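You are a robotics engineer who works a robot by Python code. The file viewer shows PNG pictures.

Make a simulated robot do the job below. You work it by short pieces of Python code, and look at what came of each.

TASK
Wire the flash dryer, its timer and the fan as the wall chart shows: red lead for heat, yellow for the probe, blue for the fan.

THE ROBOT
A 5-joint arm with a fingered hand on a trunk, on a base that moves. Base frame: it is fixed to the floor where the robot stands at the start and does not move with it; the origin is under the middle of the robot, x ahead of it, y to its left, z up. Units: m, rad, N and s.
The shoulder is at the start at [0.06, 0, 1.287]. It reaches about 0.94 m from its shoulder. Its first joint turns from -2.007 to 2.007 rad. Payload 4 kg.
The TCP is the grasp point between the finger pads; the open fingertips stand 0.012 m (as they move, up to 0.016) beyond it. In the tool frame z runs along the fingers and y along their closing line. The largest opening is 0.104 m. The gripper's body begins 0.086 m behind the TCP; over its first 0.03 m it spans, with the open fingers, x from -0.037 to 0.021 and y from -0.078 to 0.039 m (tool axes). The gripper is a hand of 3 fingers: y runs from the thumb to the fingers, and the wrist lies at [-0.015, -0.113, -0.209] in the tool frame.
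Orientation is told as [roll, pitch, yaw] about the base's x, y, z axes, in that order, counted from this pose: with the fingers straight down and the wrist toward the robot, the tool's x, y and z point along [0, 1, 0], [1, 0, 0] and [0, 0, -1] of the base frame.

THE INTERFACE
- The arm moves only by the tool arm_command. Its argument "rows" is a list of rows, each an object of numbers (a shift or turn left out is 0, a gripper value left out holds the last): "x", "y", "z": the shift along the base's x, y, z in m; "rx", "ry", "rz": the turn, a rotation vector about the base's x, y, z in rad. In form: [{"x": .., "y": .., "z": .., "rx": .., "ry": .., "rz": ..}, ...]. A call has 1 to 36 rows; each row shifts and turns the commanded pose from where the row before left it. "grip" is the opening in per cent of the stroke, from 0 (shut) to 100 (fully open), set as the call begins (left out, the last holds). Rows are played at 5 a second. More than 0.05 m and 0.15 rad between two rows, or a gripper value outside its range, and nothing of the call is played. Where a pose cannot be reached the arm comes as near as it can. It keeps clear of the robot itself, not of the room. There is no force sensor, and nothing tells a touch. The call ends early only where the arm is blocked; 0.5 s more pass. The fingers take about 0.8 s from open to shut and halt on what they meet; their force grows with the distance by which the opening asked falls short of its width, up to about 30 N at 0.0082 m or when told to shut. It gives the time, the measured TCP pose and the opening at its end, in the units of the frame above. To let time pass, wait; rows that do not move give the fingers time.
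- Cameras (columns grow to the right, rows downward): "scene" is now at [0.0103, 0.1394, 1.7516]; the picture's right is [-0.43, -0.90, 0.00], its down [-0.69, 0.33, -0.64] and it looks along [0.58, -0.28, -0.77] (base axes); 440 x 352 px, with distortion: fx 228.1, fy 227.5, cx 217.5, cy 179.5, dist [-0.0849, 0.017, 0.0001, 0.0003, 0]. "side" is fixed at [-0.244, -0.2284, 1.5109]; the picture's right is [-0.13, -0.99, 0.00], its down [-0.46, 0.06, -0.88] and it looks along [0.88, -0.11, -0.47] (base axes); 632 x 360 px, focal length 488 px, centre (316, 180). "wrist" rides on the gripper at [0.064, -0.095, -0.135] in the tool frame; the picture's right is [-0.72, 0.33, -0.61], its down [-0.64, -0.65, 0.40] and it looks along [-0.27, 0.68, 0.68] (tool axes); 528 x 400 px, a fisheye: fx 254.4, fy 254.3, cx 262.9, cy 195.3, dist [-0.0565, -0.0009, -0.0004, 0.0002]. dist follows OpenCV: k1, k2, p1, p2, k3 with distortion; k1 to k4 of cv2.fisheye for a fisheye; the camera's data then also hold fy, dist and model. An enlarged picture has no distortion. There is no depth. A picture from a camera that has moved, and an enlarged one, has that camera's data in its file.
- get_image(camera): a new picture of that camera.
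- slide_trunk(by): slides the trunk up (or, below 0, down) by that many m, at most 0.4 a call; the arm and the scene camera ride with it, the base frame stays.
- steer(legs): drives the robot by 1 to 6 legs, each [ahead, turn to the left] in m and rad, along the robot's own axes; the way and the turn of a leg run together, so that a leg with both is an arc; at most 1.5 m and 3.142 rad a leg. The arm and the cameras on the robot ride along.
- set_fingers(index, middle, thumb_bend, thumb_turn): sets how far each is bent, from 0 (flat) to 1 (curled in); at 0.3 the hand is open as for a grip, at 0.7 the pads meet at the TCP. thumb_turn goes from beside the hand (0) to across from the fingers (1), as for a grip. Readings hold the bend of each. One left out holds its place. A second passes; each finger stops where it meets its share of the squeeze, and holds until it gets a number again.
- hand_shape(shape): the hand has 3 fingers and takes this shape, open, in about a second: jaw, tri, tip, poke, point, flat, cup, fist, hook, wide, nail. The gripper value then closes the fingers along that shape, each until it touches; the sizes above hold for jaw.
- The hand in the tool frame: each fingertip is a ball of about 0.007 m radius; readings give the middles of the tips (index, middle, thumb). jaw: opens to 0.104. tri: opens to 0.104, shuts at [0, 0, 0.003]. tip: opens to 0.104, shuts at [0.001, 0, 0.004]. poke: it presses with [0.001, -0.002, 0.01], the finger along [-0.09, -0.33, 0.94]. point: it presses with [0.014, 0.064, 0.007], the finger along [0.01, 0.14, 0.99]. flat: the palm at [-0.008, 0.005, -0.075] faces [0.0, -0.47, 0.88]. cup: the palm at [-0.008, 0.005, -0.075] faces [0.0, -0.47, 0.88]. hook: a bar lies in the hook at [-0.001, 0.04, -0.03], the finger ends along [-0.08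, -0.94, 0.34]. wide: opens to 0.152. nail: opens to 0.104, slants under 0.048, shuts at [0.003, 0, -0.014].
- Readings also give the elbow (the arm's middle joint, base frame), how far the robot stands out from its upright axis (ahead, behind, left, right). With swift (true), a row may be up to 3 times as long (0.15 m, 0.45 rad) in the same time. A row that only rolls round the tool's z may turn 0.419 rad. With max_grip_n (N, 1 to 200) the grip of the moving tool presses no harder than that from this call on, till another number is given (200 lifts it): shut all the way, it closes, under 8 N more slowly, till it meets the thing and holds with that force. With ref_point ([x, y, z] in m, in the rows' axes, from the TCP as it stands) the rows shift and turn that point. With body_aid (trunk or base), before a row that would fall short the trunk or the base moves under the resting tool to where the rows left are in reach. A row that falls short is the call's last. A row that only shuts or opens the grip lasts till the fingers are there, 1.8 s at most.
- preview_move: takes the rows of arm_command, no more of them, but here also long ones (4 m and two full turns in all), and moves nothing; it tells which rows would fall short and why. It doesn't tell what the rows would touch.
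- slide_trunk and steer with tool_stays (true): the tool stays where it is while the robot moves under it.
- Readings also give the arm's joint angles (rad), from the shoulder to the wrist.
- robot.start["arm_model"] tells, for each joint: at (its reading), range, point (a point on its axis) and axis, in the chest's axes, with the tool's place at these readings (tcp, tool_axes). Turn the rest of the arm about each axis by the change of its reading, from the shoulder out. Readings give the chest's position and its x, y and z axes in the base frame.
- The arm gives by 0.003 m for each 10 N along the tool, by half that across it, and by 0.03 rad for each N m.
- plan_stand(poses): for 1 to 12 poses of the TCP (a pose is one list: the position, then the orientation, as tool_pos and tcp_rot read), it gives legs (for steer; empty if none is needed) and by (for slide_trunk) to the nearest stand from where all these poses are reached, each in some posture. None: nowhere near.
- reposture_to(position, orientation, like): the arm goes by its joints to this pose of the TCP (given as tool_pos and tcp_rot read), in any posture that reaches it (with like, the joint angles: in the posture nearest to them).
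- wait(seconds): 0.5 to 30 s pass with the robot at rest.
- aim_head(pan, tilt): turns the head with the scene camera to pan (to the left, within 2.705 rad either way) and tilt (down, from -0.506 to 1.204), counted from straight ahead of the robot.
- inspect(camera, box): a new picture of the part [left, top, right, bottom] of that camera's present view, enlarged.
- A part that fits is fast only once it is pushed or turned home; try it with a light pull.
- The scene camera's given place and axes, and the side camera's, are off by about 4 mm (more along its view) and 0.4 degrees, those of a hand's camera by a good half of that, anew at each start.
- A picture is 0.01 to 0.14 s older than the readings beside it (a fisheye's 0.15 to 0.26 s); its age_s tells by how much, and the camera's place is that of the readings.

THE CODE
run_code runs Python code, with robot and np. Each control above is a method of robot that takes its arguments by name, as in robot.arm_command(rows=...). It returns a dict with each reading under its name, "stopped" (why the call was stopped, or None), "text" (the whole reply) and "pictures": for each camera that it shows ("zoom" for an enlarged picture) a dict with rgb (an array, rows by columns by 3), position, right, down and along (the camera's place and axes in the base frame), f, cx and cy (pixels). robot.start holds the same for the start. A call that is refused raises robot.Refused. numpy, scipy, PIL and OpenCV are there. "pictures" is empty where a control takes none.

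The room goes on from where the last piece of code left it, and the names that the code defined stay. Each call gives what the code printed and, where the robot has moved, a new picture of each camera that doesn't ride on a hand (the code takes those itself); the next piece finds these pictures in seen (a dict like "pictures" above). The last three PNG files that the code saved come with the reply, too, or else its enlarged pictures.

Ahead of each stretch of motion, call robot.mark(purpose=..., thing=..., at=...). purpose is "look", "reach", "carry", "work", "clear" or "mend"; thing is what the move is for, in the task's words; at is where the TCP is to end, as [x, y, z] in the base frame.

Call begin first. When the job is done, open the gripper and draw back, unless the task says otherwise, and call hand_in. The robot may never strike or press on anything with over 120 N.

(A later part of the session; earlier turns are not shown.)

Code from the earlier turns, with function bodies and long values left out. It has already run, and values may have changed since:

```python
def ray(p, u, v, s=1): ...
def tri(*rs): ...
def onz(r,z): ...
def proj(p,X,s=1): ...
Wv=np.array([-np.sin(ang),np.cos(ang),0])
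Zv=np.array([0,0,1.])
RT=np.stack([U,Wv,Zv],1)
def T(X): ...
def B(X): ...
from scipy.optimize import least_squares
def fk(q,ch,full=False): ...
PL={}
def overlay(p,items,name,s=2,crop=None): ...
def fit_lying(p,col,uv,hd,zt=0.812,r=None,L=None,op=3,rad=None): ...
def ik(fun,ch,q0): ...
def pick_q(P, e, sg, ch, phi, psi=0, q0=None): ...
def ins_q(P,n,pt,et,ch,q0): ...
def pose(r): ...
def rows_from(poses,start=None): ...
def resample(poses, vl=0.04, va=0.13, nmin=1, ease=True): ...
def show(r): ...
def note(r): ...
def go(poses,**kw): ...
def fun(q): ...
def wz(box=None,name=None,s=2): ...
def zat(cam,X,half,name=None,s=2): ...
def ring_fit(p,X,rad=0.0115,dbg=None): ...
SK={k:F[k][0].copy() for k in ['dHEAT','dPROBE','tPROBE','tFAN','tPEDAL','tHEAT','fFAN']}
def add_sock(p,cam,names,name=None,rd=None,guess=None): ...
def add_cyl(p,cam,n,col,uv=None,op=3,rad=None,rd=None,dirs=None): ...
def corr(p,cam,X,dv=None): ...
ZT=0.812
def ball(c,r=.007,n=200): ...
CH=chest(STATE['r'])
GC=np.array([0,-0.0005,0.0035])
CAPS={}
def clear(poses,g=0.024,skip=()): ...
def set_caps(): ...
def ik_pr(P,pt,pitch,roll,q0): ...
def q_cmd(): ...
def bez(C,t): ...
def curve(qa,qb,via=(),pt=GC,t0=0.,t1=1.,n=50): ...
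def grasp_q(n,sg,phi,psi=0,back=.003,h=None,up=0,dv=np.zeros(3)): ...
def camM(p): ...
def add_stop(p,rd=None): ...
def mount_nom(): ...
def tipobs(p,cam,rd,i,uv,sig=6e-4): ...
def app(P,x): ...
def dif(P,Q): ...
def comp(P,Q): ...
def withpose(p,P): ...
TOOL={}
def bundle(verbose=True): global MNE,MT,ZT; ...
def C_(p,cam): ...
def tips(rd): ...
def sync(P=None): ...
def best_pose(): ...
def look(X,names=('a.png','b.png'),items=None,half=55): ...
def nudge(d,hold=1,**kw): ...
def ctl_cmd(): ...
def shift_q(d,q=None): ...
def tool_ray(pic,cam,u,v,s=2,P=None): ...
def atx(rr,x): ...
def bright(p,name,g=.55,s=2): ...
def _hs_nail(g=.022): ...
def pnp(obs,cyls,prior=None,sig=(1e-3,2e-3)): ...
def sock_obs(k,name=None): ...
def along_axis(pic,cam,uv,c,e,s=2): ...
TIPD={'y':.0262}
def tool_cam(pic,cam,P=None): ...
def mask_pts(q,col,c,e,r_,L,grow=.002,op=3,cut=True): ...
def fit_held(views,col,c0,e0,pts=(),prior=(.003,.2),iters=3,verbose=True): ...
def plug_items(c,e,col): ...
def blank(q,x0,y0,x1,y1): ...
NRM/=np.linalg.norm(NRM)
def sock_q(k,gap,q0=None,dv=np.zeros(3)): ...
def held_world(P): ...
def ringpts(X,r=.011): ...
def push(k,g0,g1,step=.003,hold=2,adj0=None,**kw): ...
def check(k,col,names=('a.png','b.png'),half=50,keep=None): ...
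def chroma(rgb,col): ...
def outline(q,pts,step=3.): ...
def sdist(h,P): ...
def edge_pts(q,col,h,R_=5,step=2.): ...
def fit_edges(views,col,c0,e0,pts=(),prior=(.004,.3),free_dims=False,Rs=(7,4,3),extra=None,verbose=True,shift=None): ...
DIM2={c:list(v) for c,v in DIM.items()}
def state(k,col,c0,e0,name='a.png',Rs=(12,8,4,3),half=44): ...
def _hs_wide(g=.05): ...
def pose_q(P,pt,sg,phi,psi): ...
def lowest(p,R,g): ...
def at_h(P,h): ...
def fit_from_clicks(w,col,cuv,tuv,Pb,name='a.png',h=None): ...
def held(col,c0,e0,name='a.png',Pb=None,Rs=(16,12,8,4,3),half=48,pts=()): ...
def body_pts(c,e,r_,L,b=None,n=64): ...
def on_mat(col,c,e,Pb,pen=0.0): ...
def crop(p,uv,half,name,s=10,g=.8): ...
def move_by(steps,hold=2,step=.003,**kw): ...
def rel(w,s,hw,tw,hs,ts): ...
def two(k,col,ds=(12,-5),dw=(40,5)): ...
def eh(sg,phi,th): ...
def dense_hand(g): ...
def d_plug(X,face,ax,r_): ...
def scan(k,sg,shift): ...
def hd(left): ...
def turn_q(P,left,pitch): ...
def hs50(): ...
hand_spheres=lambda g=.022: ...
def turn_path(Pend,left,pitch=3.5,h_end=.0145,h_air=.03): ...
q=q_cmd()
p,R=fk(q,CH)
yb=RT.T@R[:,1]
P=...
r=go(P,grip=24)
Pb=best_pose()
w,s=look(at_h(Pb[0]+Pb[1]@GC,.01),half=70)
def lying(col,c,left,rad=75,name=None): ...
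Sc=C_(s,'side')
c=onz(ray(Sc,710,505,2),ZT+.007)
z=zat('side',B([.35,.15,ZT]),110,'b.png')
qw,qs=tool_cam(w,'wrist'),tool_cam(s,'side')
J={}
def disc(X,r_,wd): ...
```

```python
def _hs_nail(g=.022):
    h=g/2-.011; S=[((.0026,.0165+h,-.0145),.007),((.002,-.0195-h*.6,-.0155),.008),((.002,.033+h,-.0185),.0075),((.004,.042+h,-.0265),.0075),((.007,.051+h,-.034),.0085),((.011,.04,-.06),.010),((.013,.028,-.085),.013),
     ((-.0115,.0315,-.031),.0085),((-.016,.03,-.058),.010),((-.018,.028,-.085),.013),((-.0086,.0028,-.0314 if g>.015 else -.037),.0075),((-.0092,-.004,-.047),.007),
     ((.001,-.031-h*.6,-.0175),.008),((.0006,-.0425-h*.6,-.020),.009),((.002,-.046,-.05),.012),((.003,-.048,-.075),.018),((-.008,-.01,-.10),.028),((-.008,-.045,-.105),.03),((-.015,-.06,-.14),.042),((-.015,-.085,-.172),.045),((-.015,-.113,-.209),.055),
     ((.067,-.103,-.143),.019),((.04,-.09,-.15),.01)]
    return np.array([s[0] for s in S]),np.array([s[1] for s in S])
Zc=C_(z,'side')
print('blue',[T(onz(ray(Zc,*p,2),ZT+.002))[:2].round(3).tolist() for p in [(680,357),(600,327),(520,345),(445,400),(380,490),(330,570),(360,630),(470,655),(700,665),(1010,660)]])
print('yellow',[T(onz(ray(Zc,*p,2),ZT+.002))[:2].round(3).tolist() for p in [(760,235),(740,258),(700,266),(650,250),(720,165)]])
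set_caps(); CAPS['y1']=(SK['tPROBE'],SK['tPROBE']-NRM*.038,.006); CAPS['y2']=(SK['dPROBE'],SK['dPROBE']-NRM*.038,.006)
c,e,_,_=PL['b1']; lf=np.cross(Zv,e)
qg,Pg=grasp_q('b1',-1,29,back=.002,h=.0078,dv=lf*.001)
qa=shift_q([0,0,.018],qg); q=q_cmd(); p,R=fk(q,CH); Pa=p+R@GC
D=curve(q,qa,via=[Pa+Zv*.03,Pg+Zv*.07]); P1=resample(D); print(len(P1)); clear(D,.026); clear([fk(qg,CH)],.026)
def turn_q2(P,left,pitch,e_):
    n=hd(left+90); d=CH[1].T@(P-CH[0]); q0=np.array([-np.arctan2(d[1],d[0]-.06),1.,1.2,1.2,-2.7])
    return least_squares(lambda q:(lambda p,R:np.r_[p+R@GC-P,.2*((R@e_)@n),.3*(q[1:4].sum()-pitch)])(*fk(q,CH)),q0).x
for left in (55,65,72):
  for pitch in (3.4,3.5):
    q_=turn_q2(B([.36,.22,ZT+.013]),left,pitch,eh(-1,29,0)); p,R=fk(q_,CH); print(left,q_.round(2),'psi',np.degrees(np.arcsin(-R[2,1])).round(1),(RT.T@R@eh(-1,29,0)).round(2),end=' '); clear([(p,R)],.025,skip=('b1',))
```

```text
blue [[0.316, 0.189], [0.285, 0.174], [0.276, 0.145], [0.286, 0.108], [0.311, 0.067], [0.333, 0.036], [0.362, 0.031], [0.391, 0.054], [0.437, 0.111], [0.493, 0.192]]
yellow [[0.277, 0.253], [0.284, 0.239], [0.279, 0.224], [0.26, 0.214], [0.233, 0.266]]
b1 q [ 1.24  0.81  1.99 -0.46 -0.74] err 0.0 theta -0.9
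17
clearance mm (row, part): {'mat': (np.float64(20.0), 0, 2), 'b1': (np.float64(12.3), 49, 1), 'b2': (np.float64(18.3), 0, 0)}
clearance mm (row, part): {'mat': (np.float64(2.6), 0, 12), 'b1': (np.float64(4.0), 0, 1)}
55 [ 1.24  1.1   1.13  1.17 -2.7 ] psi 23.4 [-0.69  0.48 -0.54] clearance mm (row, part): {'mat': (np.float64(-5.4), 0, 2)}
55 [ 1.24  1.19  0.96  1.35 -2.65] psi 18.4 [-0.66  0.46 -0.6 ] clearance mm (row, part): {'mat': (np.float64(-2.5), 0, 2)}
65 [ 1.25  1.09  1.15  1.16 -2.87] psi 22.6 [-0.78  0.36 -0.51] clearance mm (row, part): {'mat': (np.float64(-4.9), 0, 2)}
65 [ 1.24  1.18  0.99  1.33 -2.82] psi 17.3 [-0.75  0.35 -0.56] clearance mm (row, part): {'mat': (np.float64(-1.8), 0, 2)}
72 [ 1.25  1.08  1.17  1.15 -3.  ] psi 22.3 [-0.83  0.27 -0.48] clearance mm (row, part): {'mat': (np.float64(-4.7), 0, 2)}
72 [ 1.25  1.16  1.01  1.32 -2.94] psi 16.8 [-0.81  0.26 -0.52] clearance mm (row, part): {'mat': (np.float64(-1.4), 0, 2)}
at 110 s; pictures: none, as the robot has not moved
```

```python
q_=turn_q2(B([.338,.24,ZT+.0135]),68,3.55,eh(-1,29,0)); print(q_); clear([fk(q_,CH)],.025,skip=('b1',))
robot.mark(purpose='reach',thing='blue lead, second plug',at=list(map(float,fk(qg,CH)[0])))
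r=go(P1+[P1[-1]])
Pb=best_pose(); TOOL[r['time_s']]=Pb
PL['b1']=lying('b',PL['b1'][0],-55,rad=60)
w,s=look(PL['b1'][0],items=plug_items(*PL['b1'][:2],'b'),half=70)
```

```text
[ 1.2086  1.3236  0.7005  1.526  -2.8042]
clearance mm (row, part): {'mat': (np.float64(0.4), 0, 2)}
{'stopped': None, 'time_s': 114.3, 'gripper_width': 0.0258, 'bend': [0.71, 0.93, 0.5, 1.0], 'joint angles': [1.239, 0.759, 0.0, 2.011, 0.0, -0.424, -0.744]}
tips [[0.0019, 0.0199, -0.0141], [-0.0094, -0.0039, -0.0463], [0.0017, -0.0203, -0.0145]]
tcp(u,w,z) [0.3453 0.2043 0.8357] off cmd mm [-0.4101 -0.029  -0.7932] mrad [-0.6662  0.9318 -0.3859]
[0.3442 0.2006 0.8295] left of w -55.3 left of radial -57.0 res 9.55
at 114 s; pictures: scene, side, a.png, b.png
```

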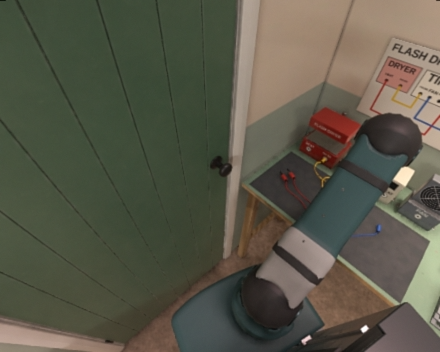

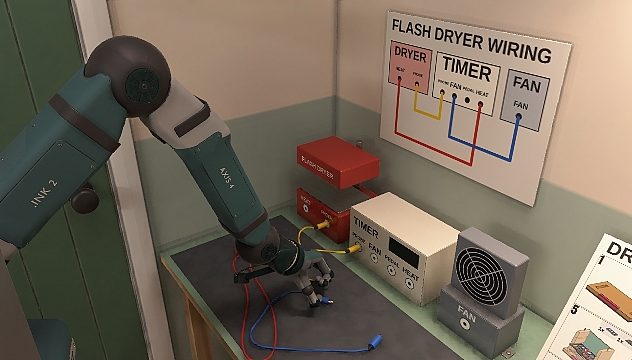

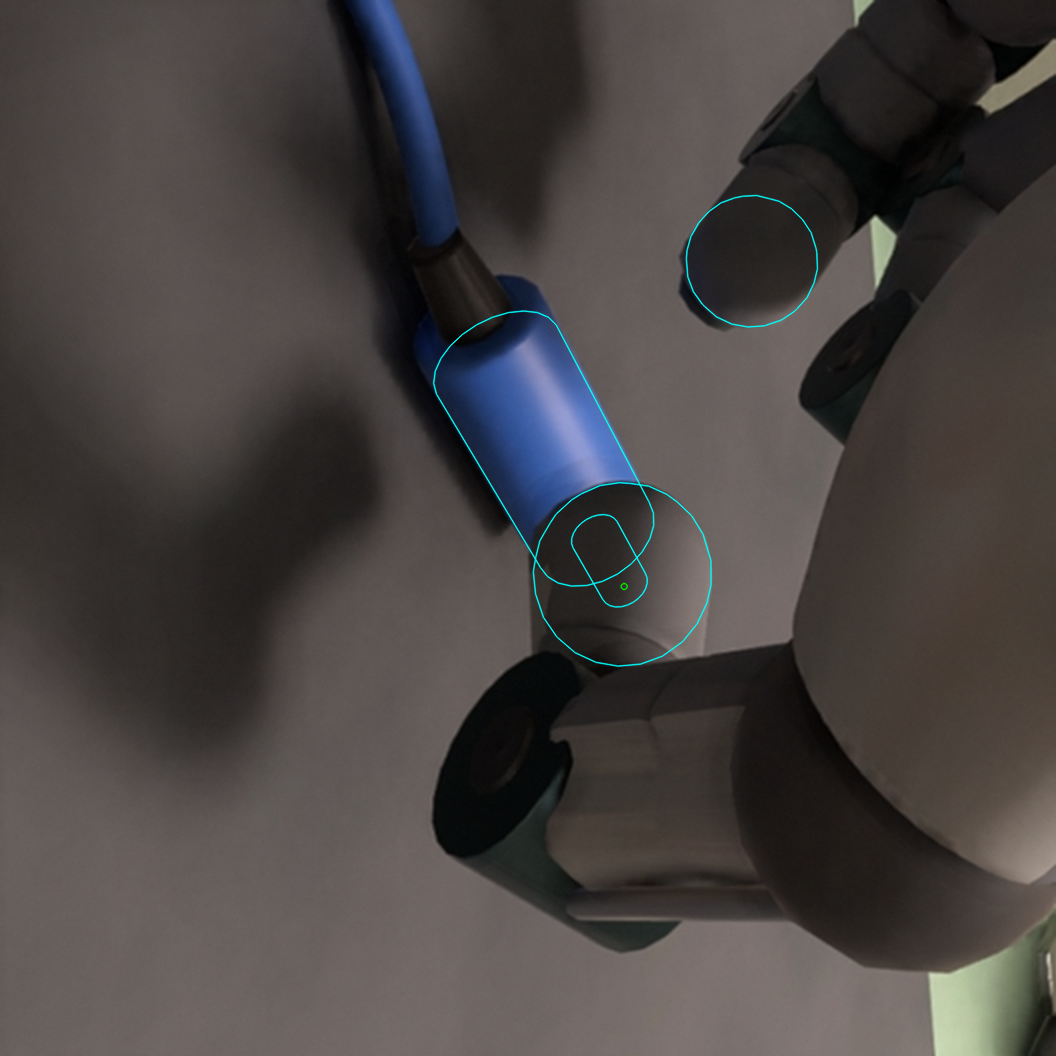

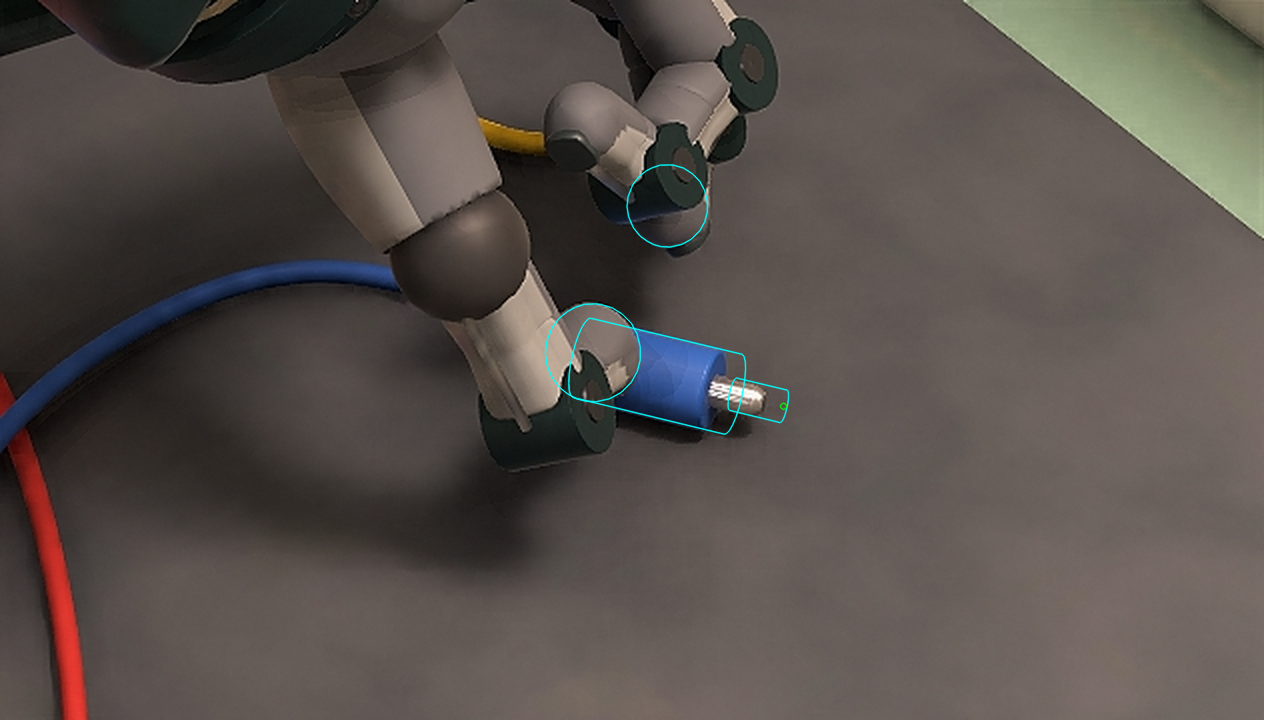

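```python
PL['b1']=(B([.341,.1984,.8295]),)+PL['b1'][1:]
qg,Pg=grasp_q('b1',-1,29,back=.004,h=.0078,dv=lf*.0015)
r=go([fk(shift_q([0,0,h_],qg),CH) for h_ in (.010,.004,.001,0)])
print([round((t[2]-ZT)*1e3,1) for t in tips(r)])
r=go([fk(qg,CH)]*4,grip=0,max_grip_n=6)
Pb=best_pose(); TOOL[r['time_s']]=Pb; print([round((t[2]-ZT)*1e3,1) for t in tips(r)])
w,s=look(Pb[0]+Pb[1]@GC,half=70)
e0=eh(-1,29,0); c0=GC+e0*.003+np.array([0,-.003,0])
cH,eH=fit_edges([tool_cam(w,'wrist'),tool_cam(s,'side')],'b',c0,e0,Rs=(16,12,8,4,3),shift=[1e-6,.001])
overlay(tool_cam(w,'wrist'),[body_pts(cH,eH,*DIM2['b']),cH+eH*TIPD['b']],'a.png')
print('behind centre',(cH-GC)@eH)
def turn_path(Pend,left,pitch=3.55,h_end=.013,h_air=.03):
    q=q_cmd(); p,R=fk(q,CH); Pa=p+R@GC; e=R@eH; e[2]=0; e/=np.linalg.norm(e); n=hd(left)
    qe=turn_q2(at_h(Pend,h_end),left,pitch,eH); q1=shift_q([0,0,.016],q)
    nb=RT.T@n; q2=shift_q(nb*.002+np.array([0,.002,.009]),qe); p2,R2=fk(q2,CH); P2=p2+R2@GC
    D=curve(q1,q2,via=[at_h(Pa+e*.025,h_air+.012),at_h(P2-n*.015+Wv*.008,h_air+.018)])
    P=[fk(shift_q([0,0,.008],q),CH),fk(q1,CH)]+resample(D)
    P+=[fk(shift_q(nb*.001+np.array([0,.001,.004]),qe),CH),fk(qe,CH)]
    print(len(P),'pin height',[round((p+R@(cH+eH*TIPD['b']))[2]*1e3-ZT*1e3) for p,R in P]); print('pinch',[T(p+R@GC).round(3).tolist() for p,R in P[::3]])
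    return P,qe
P2,qe=turn_path(B([.338,.238,0]),68); print(qe); clear(P2,.012,skip=('b1',))
```

```text
b1 q [ 1.24  0.81  2.   -0.46 -0.74] err 0.0 theta -1.1
{'stopped': None, 'time_s': 115.4, 'gripper_width': 0.0258, 'bend': [0.71, 0.93, 0.5, 1.0], 'joint angles': [1.236, 0.806, 0.0, 1.997, 0.0, -0.457, -0.742]}
tips [[0.0018, 0.0201, -0.0134], [-0.0094, -0.0039, -0.0463], [0.0017, -0.0203, -0.0145]]
tcp(u,w,z) [0.3445 0.2037 0.8179] off cmd mm [ 0.7654  0.1115 -0.5932] mrad [-0.4396  2.3259 -2.8893]
[np.float64(6.0), np.float64(40.2), np.float64(7.0)]
{'stopped': None, 'time_s': 116.7, 'gripper_width': 0.0103, 'bend': [0.75, 0.93, 0.5, 1.0], 'joint angles': [1.236, 0.805, 0.0, 1.997, 0.0, -0.457, -0.74]}
tips [[0.0047, 0.0075, -0.0139], [-0.0094, -0.0039, -0.0463], [0.0017, -0.0203, -0.0145]]
tcp(u,w,z) [0.3429 0.2029 0.8194] off cmd mm [-0.8664 -0.6007  0.9068] mrad [ 1.1847  3.4928 -2.8872]
[np.float64(6.8), np.float64(41.9), np.float64(8.7)]
c [-0.0008 -0.0039 -0.0107] e [-0.8809  0.1091  0.4605] phi 27.6 theta 6.3 tip [-0.0208 -0.0014 -0.0003] sd [0.46 0.64 0.78] [1.2 1.4] n [85, 92] med [np.float64(0.21), np.float64(0.28)] shift [ 0.  -0.   1.   2.8] 
behind centre 0.004333184978848744
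24 pin height [14, 22, 25, 29, 32, 34, 35, 35, 35, 35, 34, 32, 31, 29, 27, 24, 21, 18, 15, 10, 6, 4, -1, -5]
pinch [[0.337, 0.197, 0.839], [0.343, 0.204, 0.853], [0.347, 0.214, 0.859], [0.349, 0.222, 0.862], [0.348, 0.229, 0.862], [0.346, 0.235, 0.86], [0.342, 0.24, 0.854], [0.336, 0.241, 0.845]]
[ 1.2042  1.3353  0.6828  1.532  -2.667 ]
clearance mm (row, part): {'mat': (np.float64(0.9), 23, 2)}
at 117 s; pictures: scene, side, b.png, a.png
```

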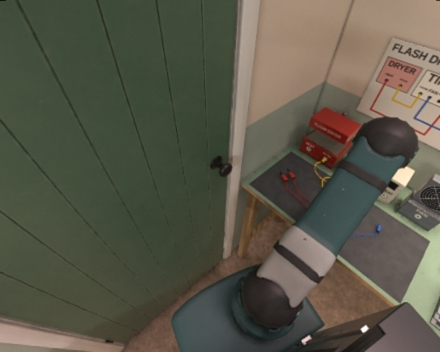

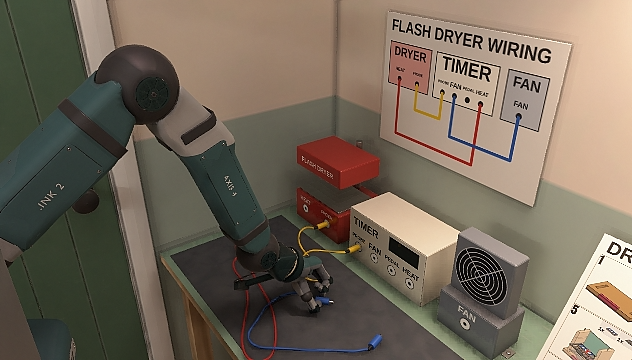

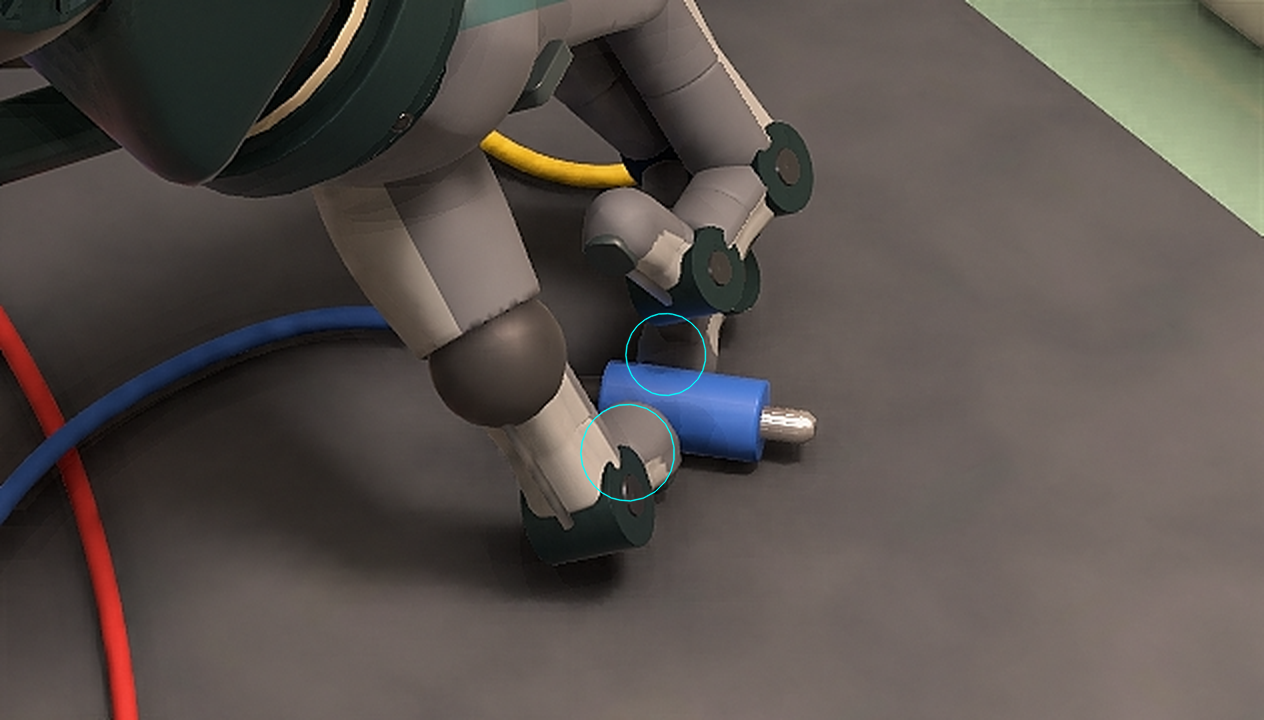

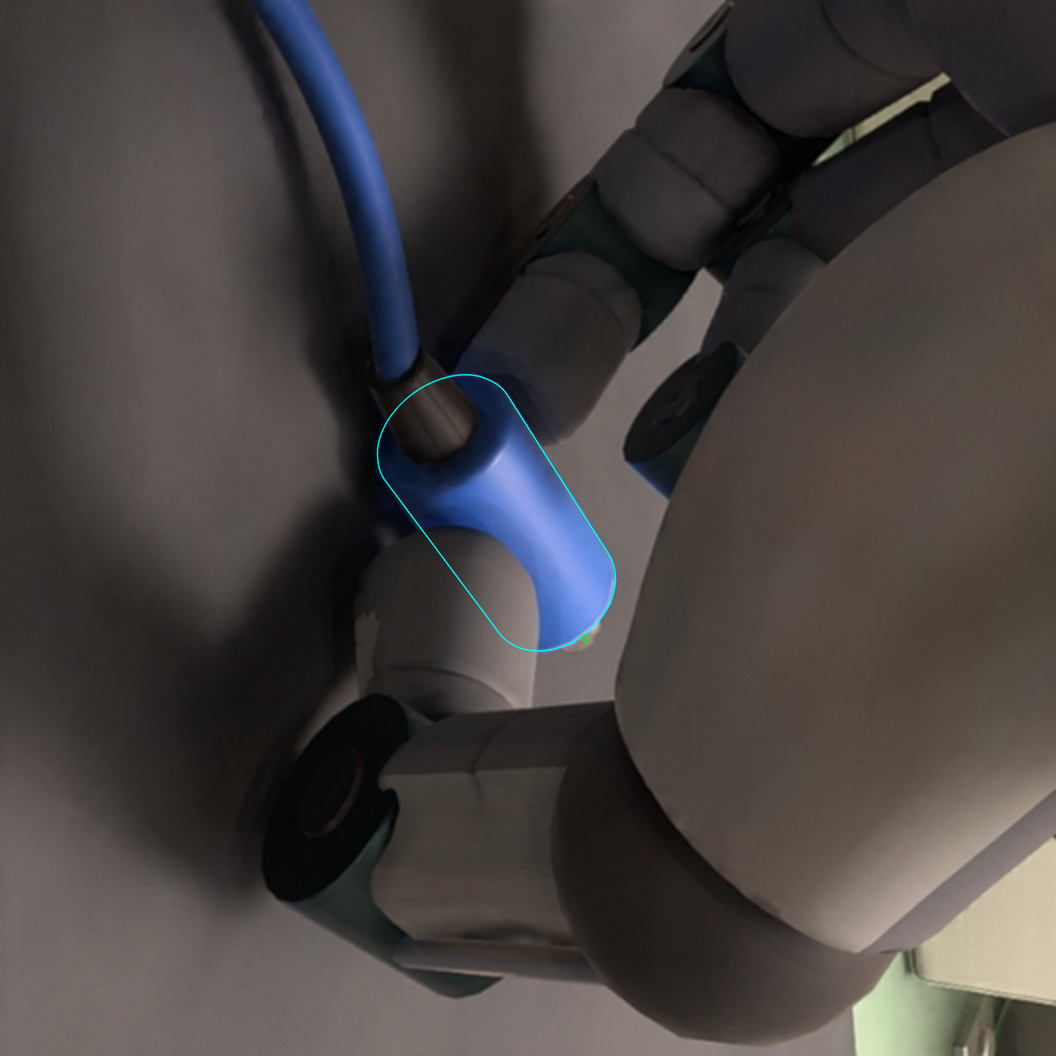

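```python
robot.mark(purpose='carry',thing='blue lead: turn the second plug for a grip that clears the yellow plug',at=list(map(float,P2[-1][0])))
r=go([fk(q_cmd(),CH)]+P2)
Pb=best_pose(); TOOL[r['time_s']]=Pb; print([round((t[2]-ZT)*1e3,1) for t in tips(r)])
w,s=look(Pb[0]+Pb[1]@GC,half=70)
```

```text
{'stopped': None, 'time_s': 122.2, 'gripper_width': 0.0086, 'bend': [0.75, 0.98, 0.5, 1.0], 'joint angles': [1.204, 1.335, 0.0, 0.681, 0.0, 1.536, -2.663]}
tips [[0.004, 0.0083, -0.0133], [-0.008, -0.0035, -0.0542], [0.0036, -0.0167, -0.0148]]
tcp(u,w,z) [0.3389 0.2403 0.821 ] off cmd mm [-0.7008 -0.4937  0.1079] mrad [-1.1714 -2.9826 -2.2775]
[np.float64(9.6), np.float64(49.2), np.float64(17.6)]
at 122 s; pictures: scene, side, a.png, b.png
```

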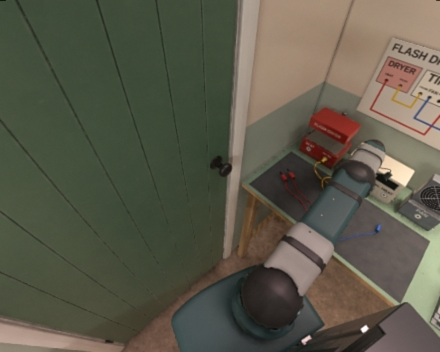

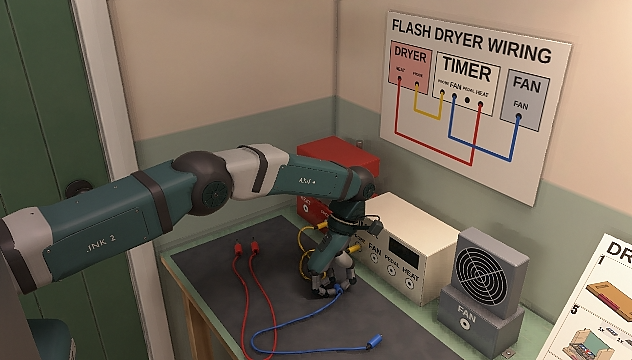

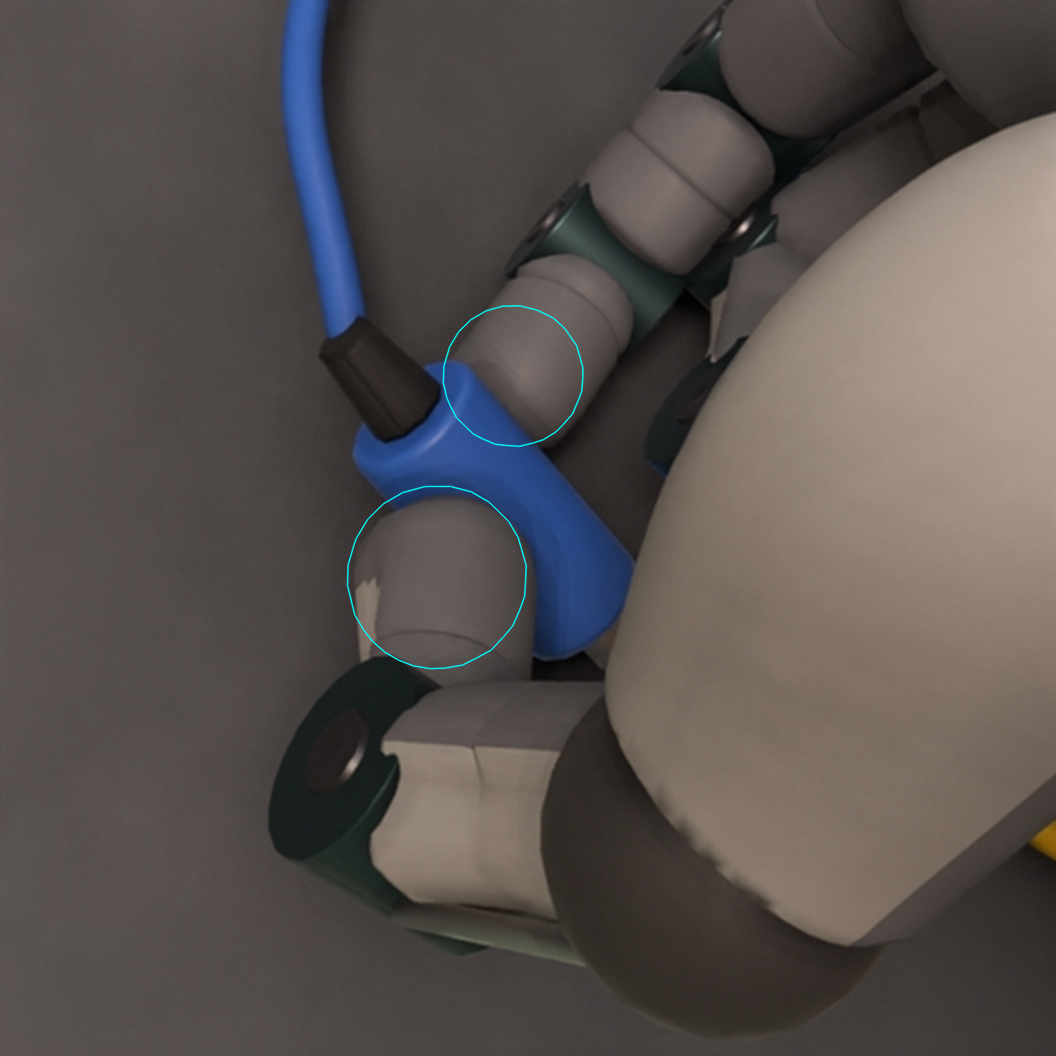

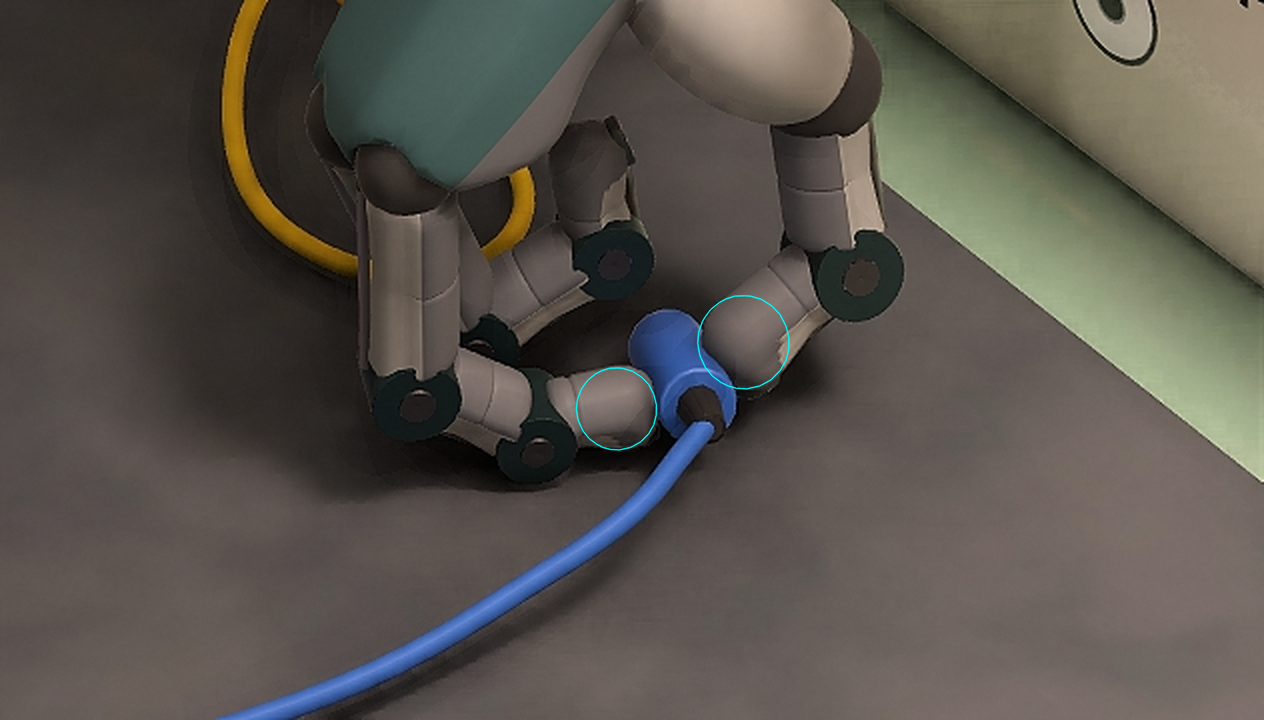

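```python
q=q_cmd(); p,R=fk(q,CH); yb=RT.T@R[:,1]
P=[fk(shift_q(-yb*a+np.array([0,0,h_]),q),CH) for a,h_ in ((.001,0),(.002,0),(.002,0),(.002,.003),(.002,.012),(.002,.026))]
robot.mark(purpose='clear',thing='blue lead, second plug',at=list(map(float,P[-1][0])))
r=go(P,grip=24)
Pb=best_pose(); TOOL[r['time_s']]=Pb
w,s=look(at_h(Pb[0]+Pb[1]@GC,.01),half=70)
```

```text
{'stopped': None, 'time_s': 123.9, 'gripper_width': 0.0254, 'bend': [0.71, 0.93, 0.5, 1.0], 'joint angles': [1.204, 1.299, 0.0, 0.675, 0.0, 1.58, -2.665]}
tips [[0.0018, 0.0195, -0.0131], [-0.0085, -0.0046, -0.0476], [0.0022, -0.0194, -0.0153]]
tcp(u,w,z) [0.3393 0.2426 0.8478] off cmd mm [-0.8567 -0.0597  0.3682] mrad [-3.0804 -2.3798 -1.0692]
at 124 s; pictures: scene, side, a.png, b.png
```

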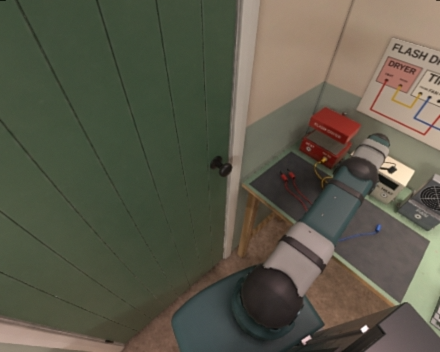

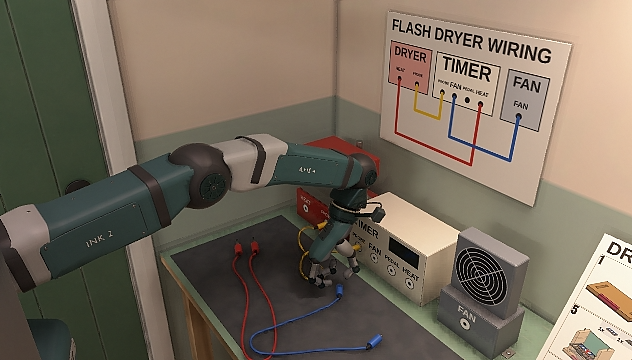

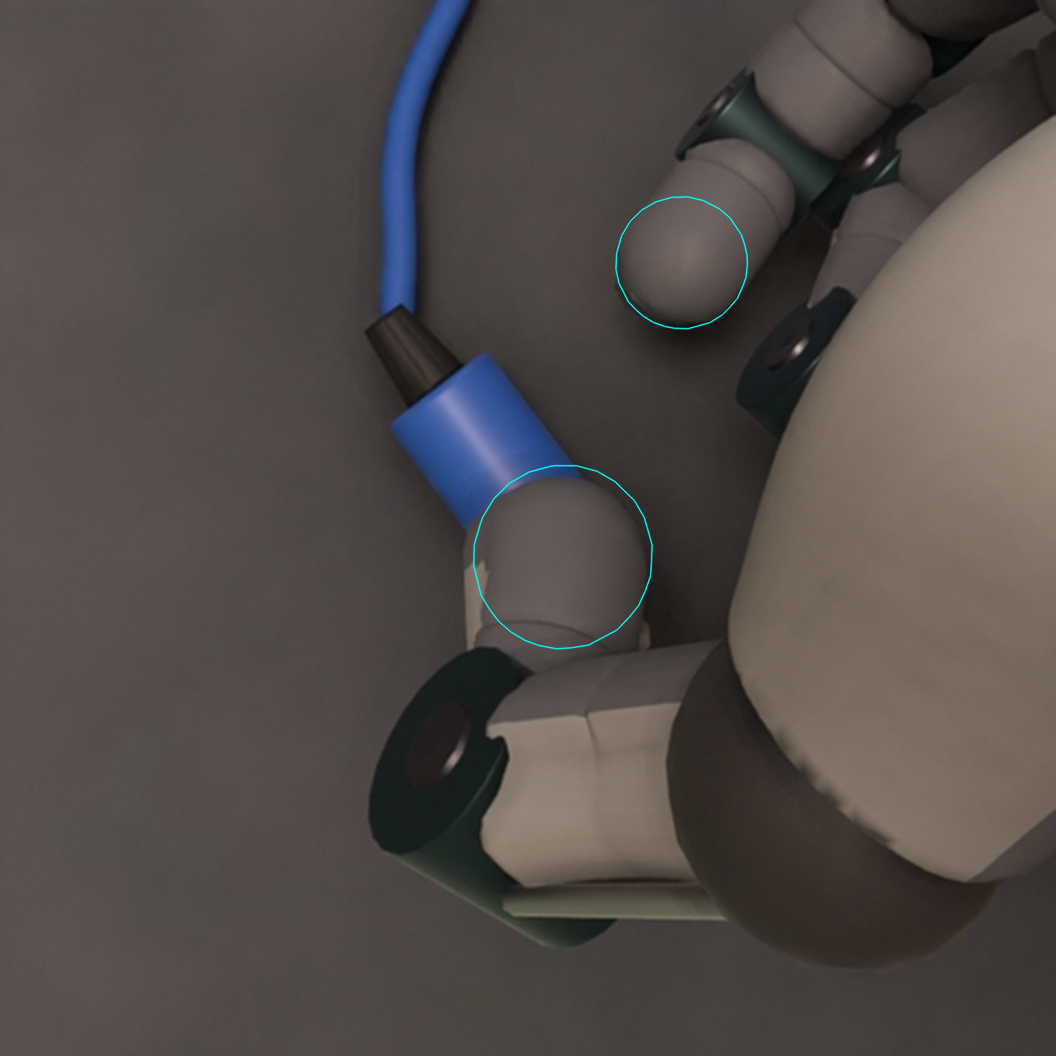

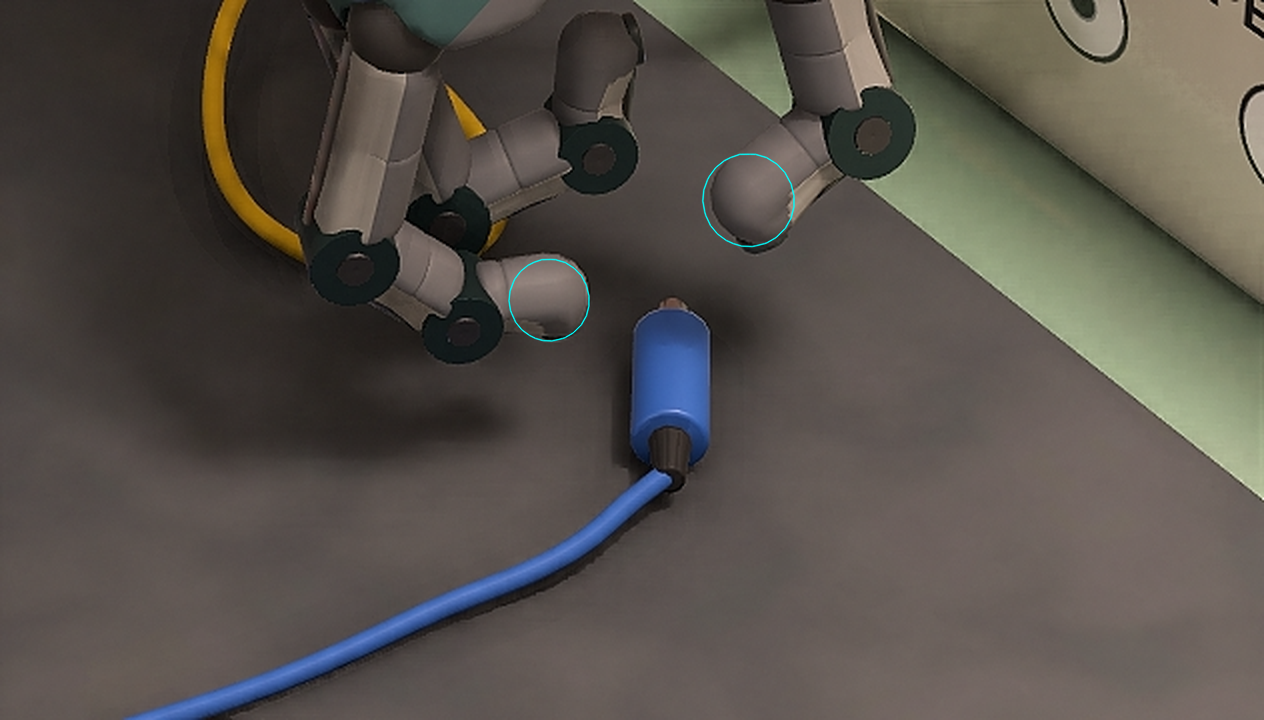

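```python
Sc=C_(s,'side'); c=onz(ray(Sc,670,385,2),ZT+.007)
PL['b1']=lying('b',c,55,rad=48,name='a.png'); PL['b2']=lying('b',PL['b2'][0],16,rad=58)
CAPS['b1']=(PL['b1'][0]-PL['b1'][1]*.0137,PL['b1'][0]+PL['b1'][1]*.0137,.0068)
c,e,_,_=PL['b1']; lf=np.cross(Zv,e)
for phi in (26,29,32): grasp_q('b1',1,phi)
qg,Pg=grasp_q('b1',1,30,back=.003,h=.0078,dv=-lf*.002)
qa=shift_q([0,0,.018],qg); q=q_cmd(); p,R=fk(q,CH); Pa=p+R@GC
D=curve(q,qa,via=[Pa+Zv*.04-Wv*.03,Pg+Zv*.075-Wv*.03]); P1=resample(D,va=.14); print(len(P1)); clear(D,.026); clear([fk(qg,CH)],.026)
print([round(((lambda p,R:(p+_hs_nail(.026)[0]@R.T)[:,2]-_hs_nail(.026)[1])(*x)).min()-ZT,3) for x in P1[::2]])
```

```text
[0.3394 0.2435 0.8295] left of w 51.2 left of radial 49.1 res 0.54
[0.488  0.2099 0.8295] left of w 10.1 left of radial 22.6 res 0.59
b1 q [ 1.31  0.88  1.87 -0.38  0.68] err 0.0 theta 7.6
b1 q [ 1.31  0.89  1.88 -0.43  0.74] err 0.0 theta 4.9
b1 q [ 1.31  0.9   1.9  -0.48  0.8 ] err 0.0 theta 2.5
b1 q [ 1.31  0.89  1.88 -0.44  0.76] err 0.0 theta 4.0
29
clearance mm (row, part): {'mat': (np.float64(19.4), 49, 12), 'b1': (np.float64(11.4), 49, 1)}
clearance mm (row, part): {'mat': (np.float64(1.4), 0, 12), 'b1': (np.float64(-0.6), 0, 10)}
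[np.float64(0.029), np.float64(0.035), np.float64(0.037), np.float64(0.039), np.float64(0.041), np.float64(0.043), np.float64(0.045), np.float64(0.048), np.float64(0.05), np.float64(0.052), np.float64(0.051), np.float64(0.047), np.float64(0.04), np.float64(0.028), np.float64(0.018)]
at 124 s; pictures: a.png
```

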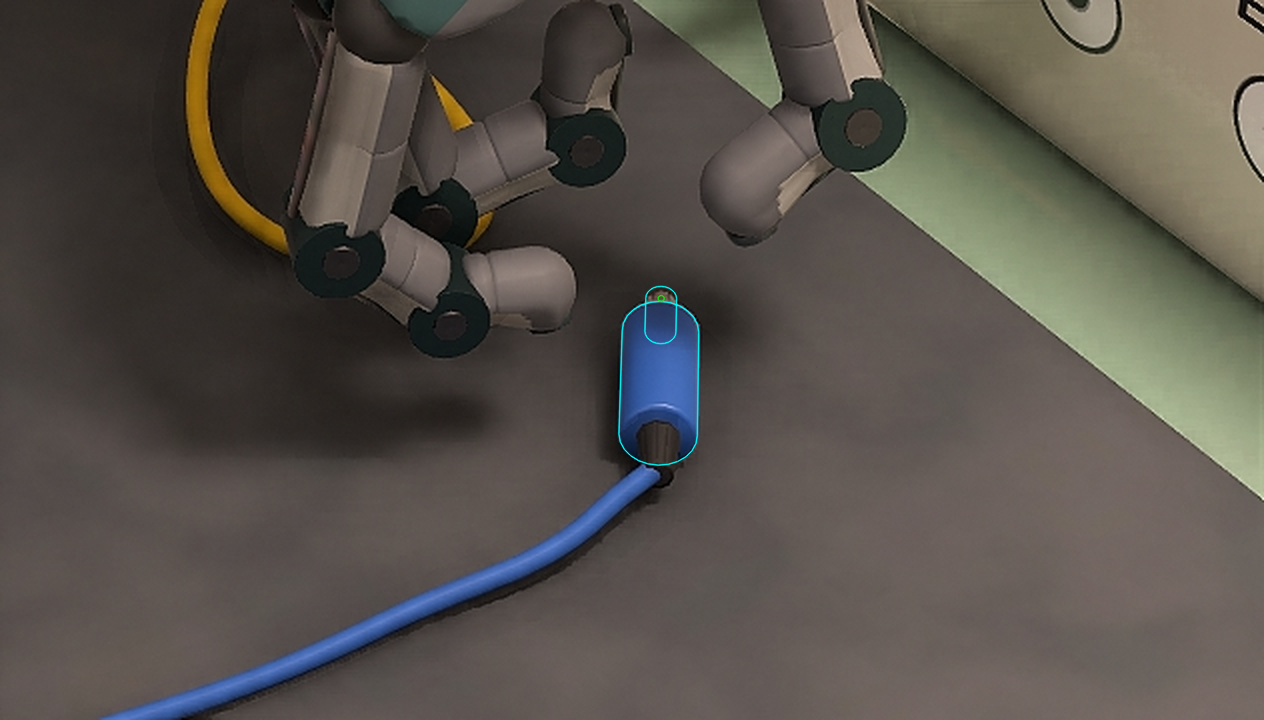

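```python
robot.mark(purpose='reach',thing='blue lead, plug for timer FAN',at=list(map(float,fk(qg,CH)[0])))
r=go(P1+[P1[-1]])
Pb=best_pose(); TOOL[r['time_s']]=Pb
w,s=look(PL['b1'][0],half=70)
c0,e0=Pb[1].T@(PL['b1'][0]-Pb[0]),Pb[1].T@PL['b1'][1]
c2,e2=fit_edges([tool_cam(w,'wrist')],'b',c0,e0,Rs=(20,14,8,4,3),extra=lambda c,e:np.r_[((Pb[0]+Pb[1]@c)[2]-ZT-.0068)/.0007,(Pb[1]@e)[2]/.02])
overlay(tool_cam(w,'wrist'),[body_pts(c2,e2,*DIM2['b']),c2+e2*TIPD['b']],'a.png')
cw,ew=Pb[0]+Pb[1]@c2,Pb[1]@e2; et=RT.T@ew; print(T(cw),np.degrees(np.arctan2(-et[0],et[1])))
```

```text
{'stopped': None, 'time_s': 130.3, 'gripper_width': 0.0254, 'bend': [0.71, 0.93, 0.5, 1.0], 'joint angles': [1.309, 0.843, 0.0, 1.897, 0.0, -0.407, 0.766]}
tips [[0.0018, 0.0195, -0.0131], [-0.0085, -0.0046, -0.0476], [0.0022, -0.0194, -0.0153]]
tcp(u,w,z) [0.3377 0.249  0.8359] off cmd mm [-1.3011  1.7642  1.4445] mrad [0.8002 1.1503 0.6062]
c [-0.0046 -0.0047  0.0018] e [0.8568 0.0764 0.5099] phi 30.8 theta 4.4 tip [ 0.0149 -0.003   0.0134] sd [0.19 0.3  0.42] [0.6 0.4] n [148] med [np.float64(0.19)] shift [ 0. -0.] 
[0.3378 0.2425 0.8309] 50.80530262553059
at 130 s; pictures: scene, side, b.png, a.png
```

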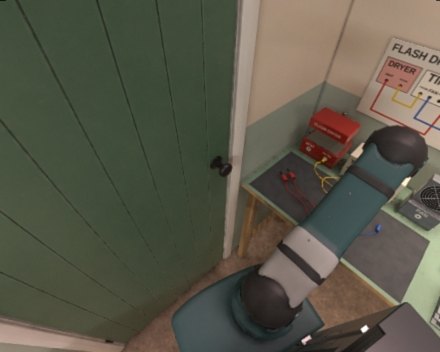

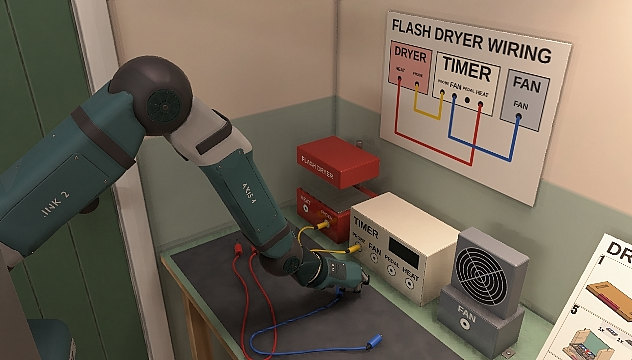

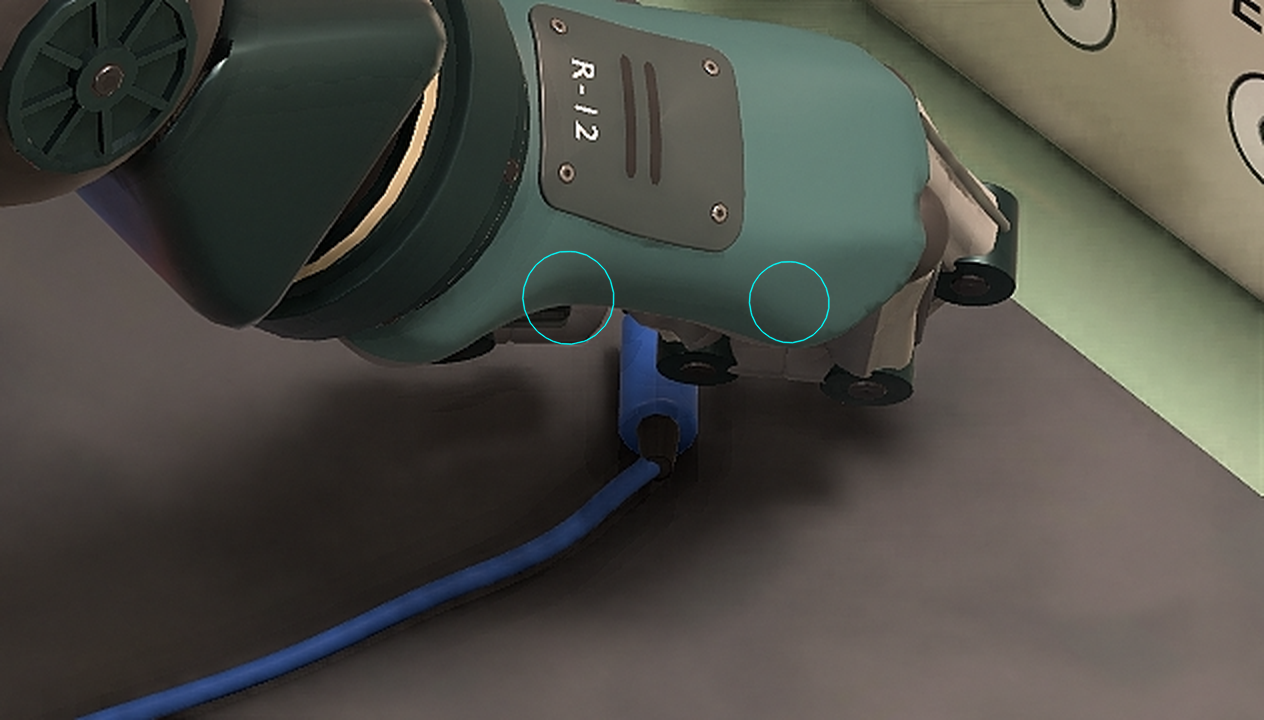

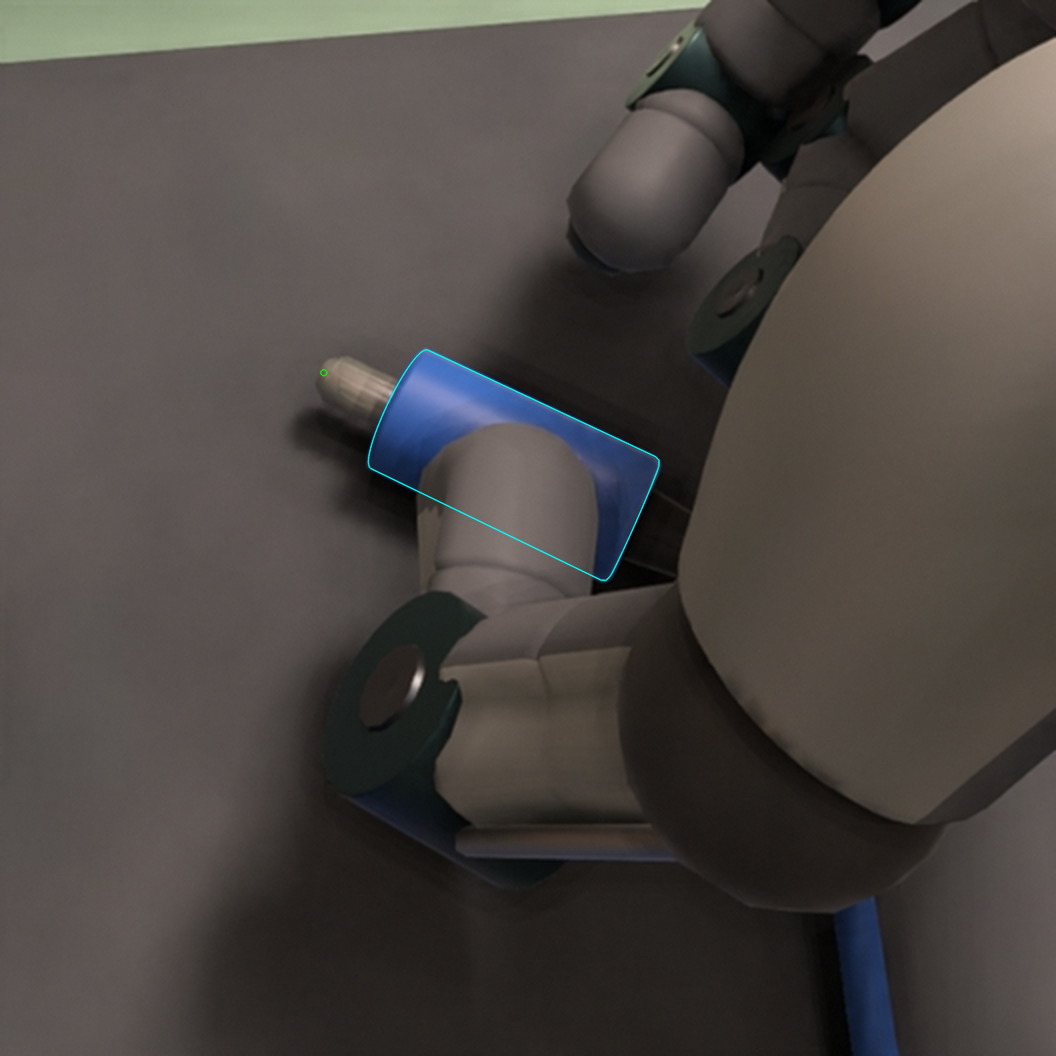

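```python
lfb=RT.T@lf; eb=RT.T@PL['b1'][1]; d=lfb*.0013-eb*.0007
q=q_cmd(); P=[fk(shift_q(d*a+np.array([0,0,-h_]),q),CH) for a,h_ in ((1,.006),(1,.013),(1,.017),(1,.018))]
r=go(P); print([round((t[2]-ZT)*1e3,1) for t in tips(r)])
r=go([P[-1]]*4,grip=0,max_grip_n=7)
Pb=best_pose(); TOOL[r['time_s']]=Pb; print([round((t[2]-ZT)*1e3,1) for t in tips(r)])
e0=e2; c0=GC+e0*.003+np.array([0,-.003,0])
cH,eH,w=held('b',c0,e0,half=55)
```

```text
{'stopped': None, 'time_s': 131.3, 'gripper_width': 0.0254, 'bend': [0.71, 0.93, 0.5, 1.0], 'joint angles': [1.309, 0.888, 0.0, 1.883, 0.0, -0.438, 0.766]}
tips [[0.0018, 0.0195, -0.0131], [-0.0085, -0.0046, -0.0476], [0.0022, -0.0194, -0.0153]]
tcp(u,w,z) [0.3376 0.2466 0.8168] off cmd mm [-1.0549  0.8468  0.3445] mrad [1.6204 0.581  2.2164]
[np.float64(6.3), np.float64(31.0), np.float64(8.4)]
{'stopped': None, 'time_s': 133.2, 'gripper_width': 0.0082, 'bend': [0.75, 0.98, 0.5, 1.0], 'joint angles': [1.309, 0.888, 0.0, 1.885, 0.0, -0.438, 0.766]}
tips [[0.0035, 0.0096, -0.0137], [-0.0085, -0.0038, -0.0544], [0.0031, -0.0137, -0.015]]
tcp(u,w,z) [0.3377 0.2466 0.8168] off cmd mm [-0.9668  0.7994  0.3445] mrad [1.6209 0.5794 0.2164]
[np.float64(7.8), np.float64(37.0), np.float64(8.7)]
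c [ 0.0057 -0.0045 -0.0151] e [0.8605 0.0182 0.5091] phi 30.6 theta 1.0 tip [ 0.0252 -0.0041 -0.0036] sd [0.12 0.22 0.28] [0.4 0.3] n [230] med [np.float64(0.16)] shift [ 0. -0.] 
[0.3376 0.2414 0.8329] height 0.0101 slope -0.5 left of w 54.2 grip behind centre 0.0028
at 133 s; pictures: scene, side, a.png
```

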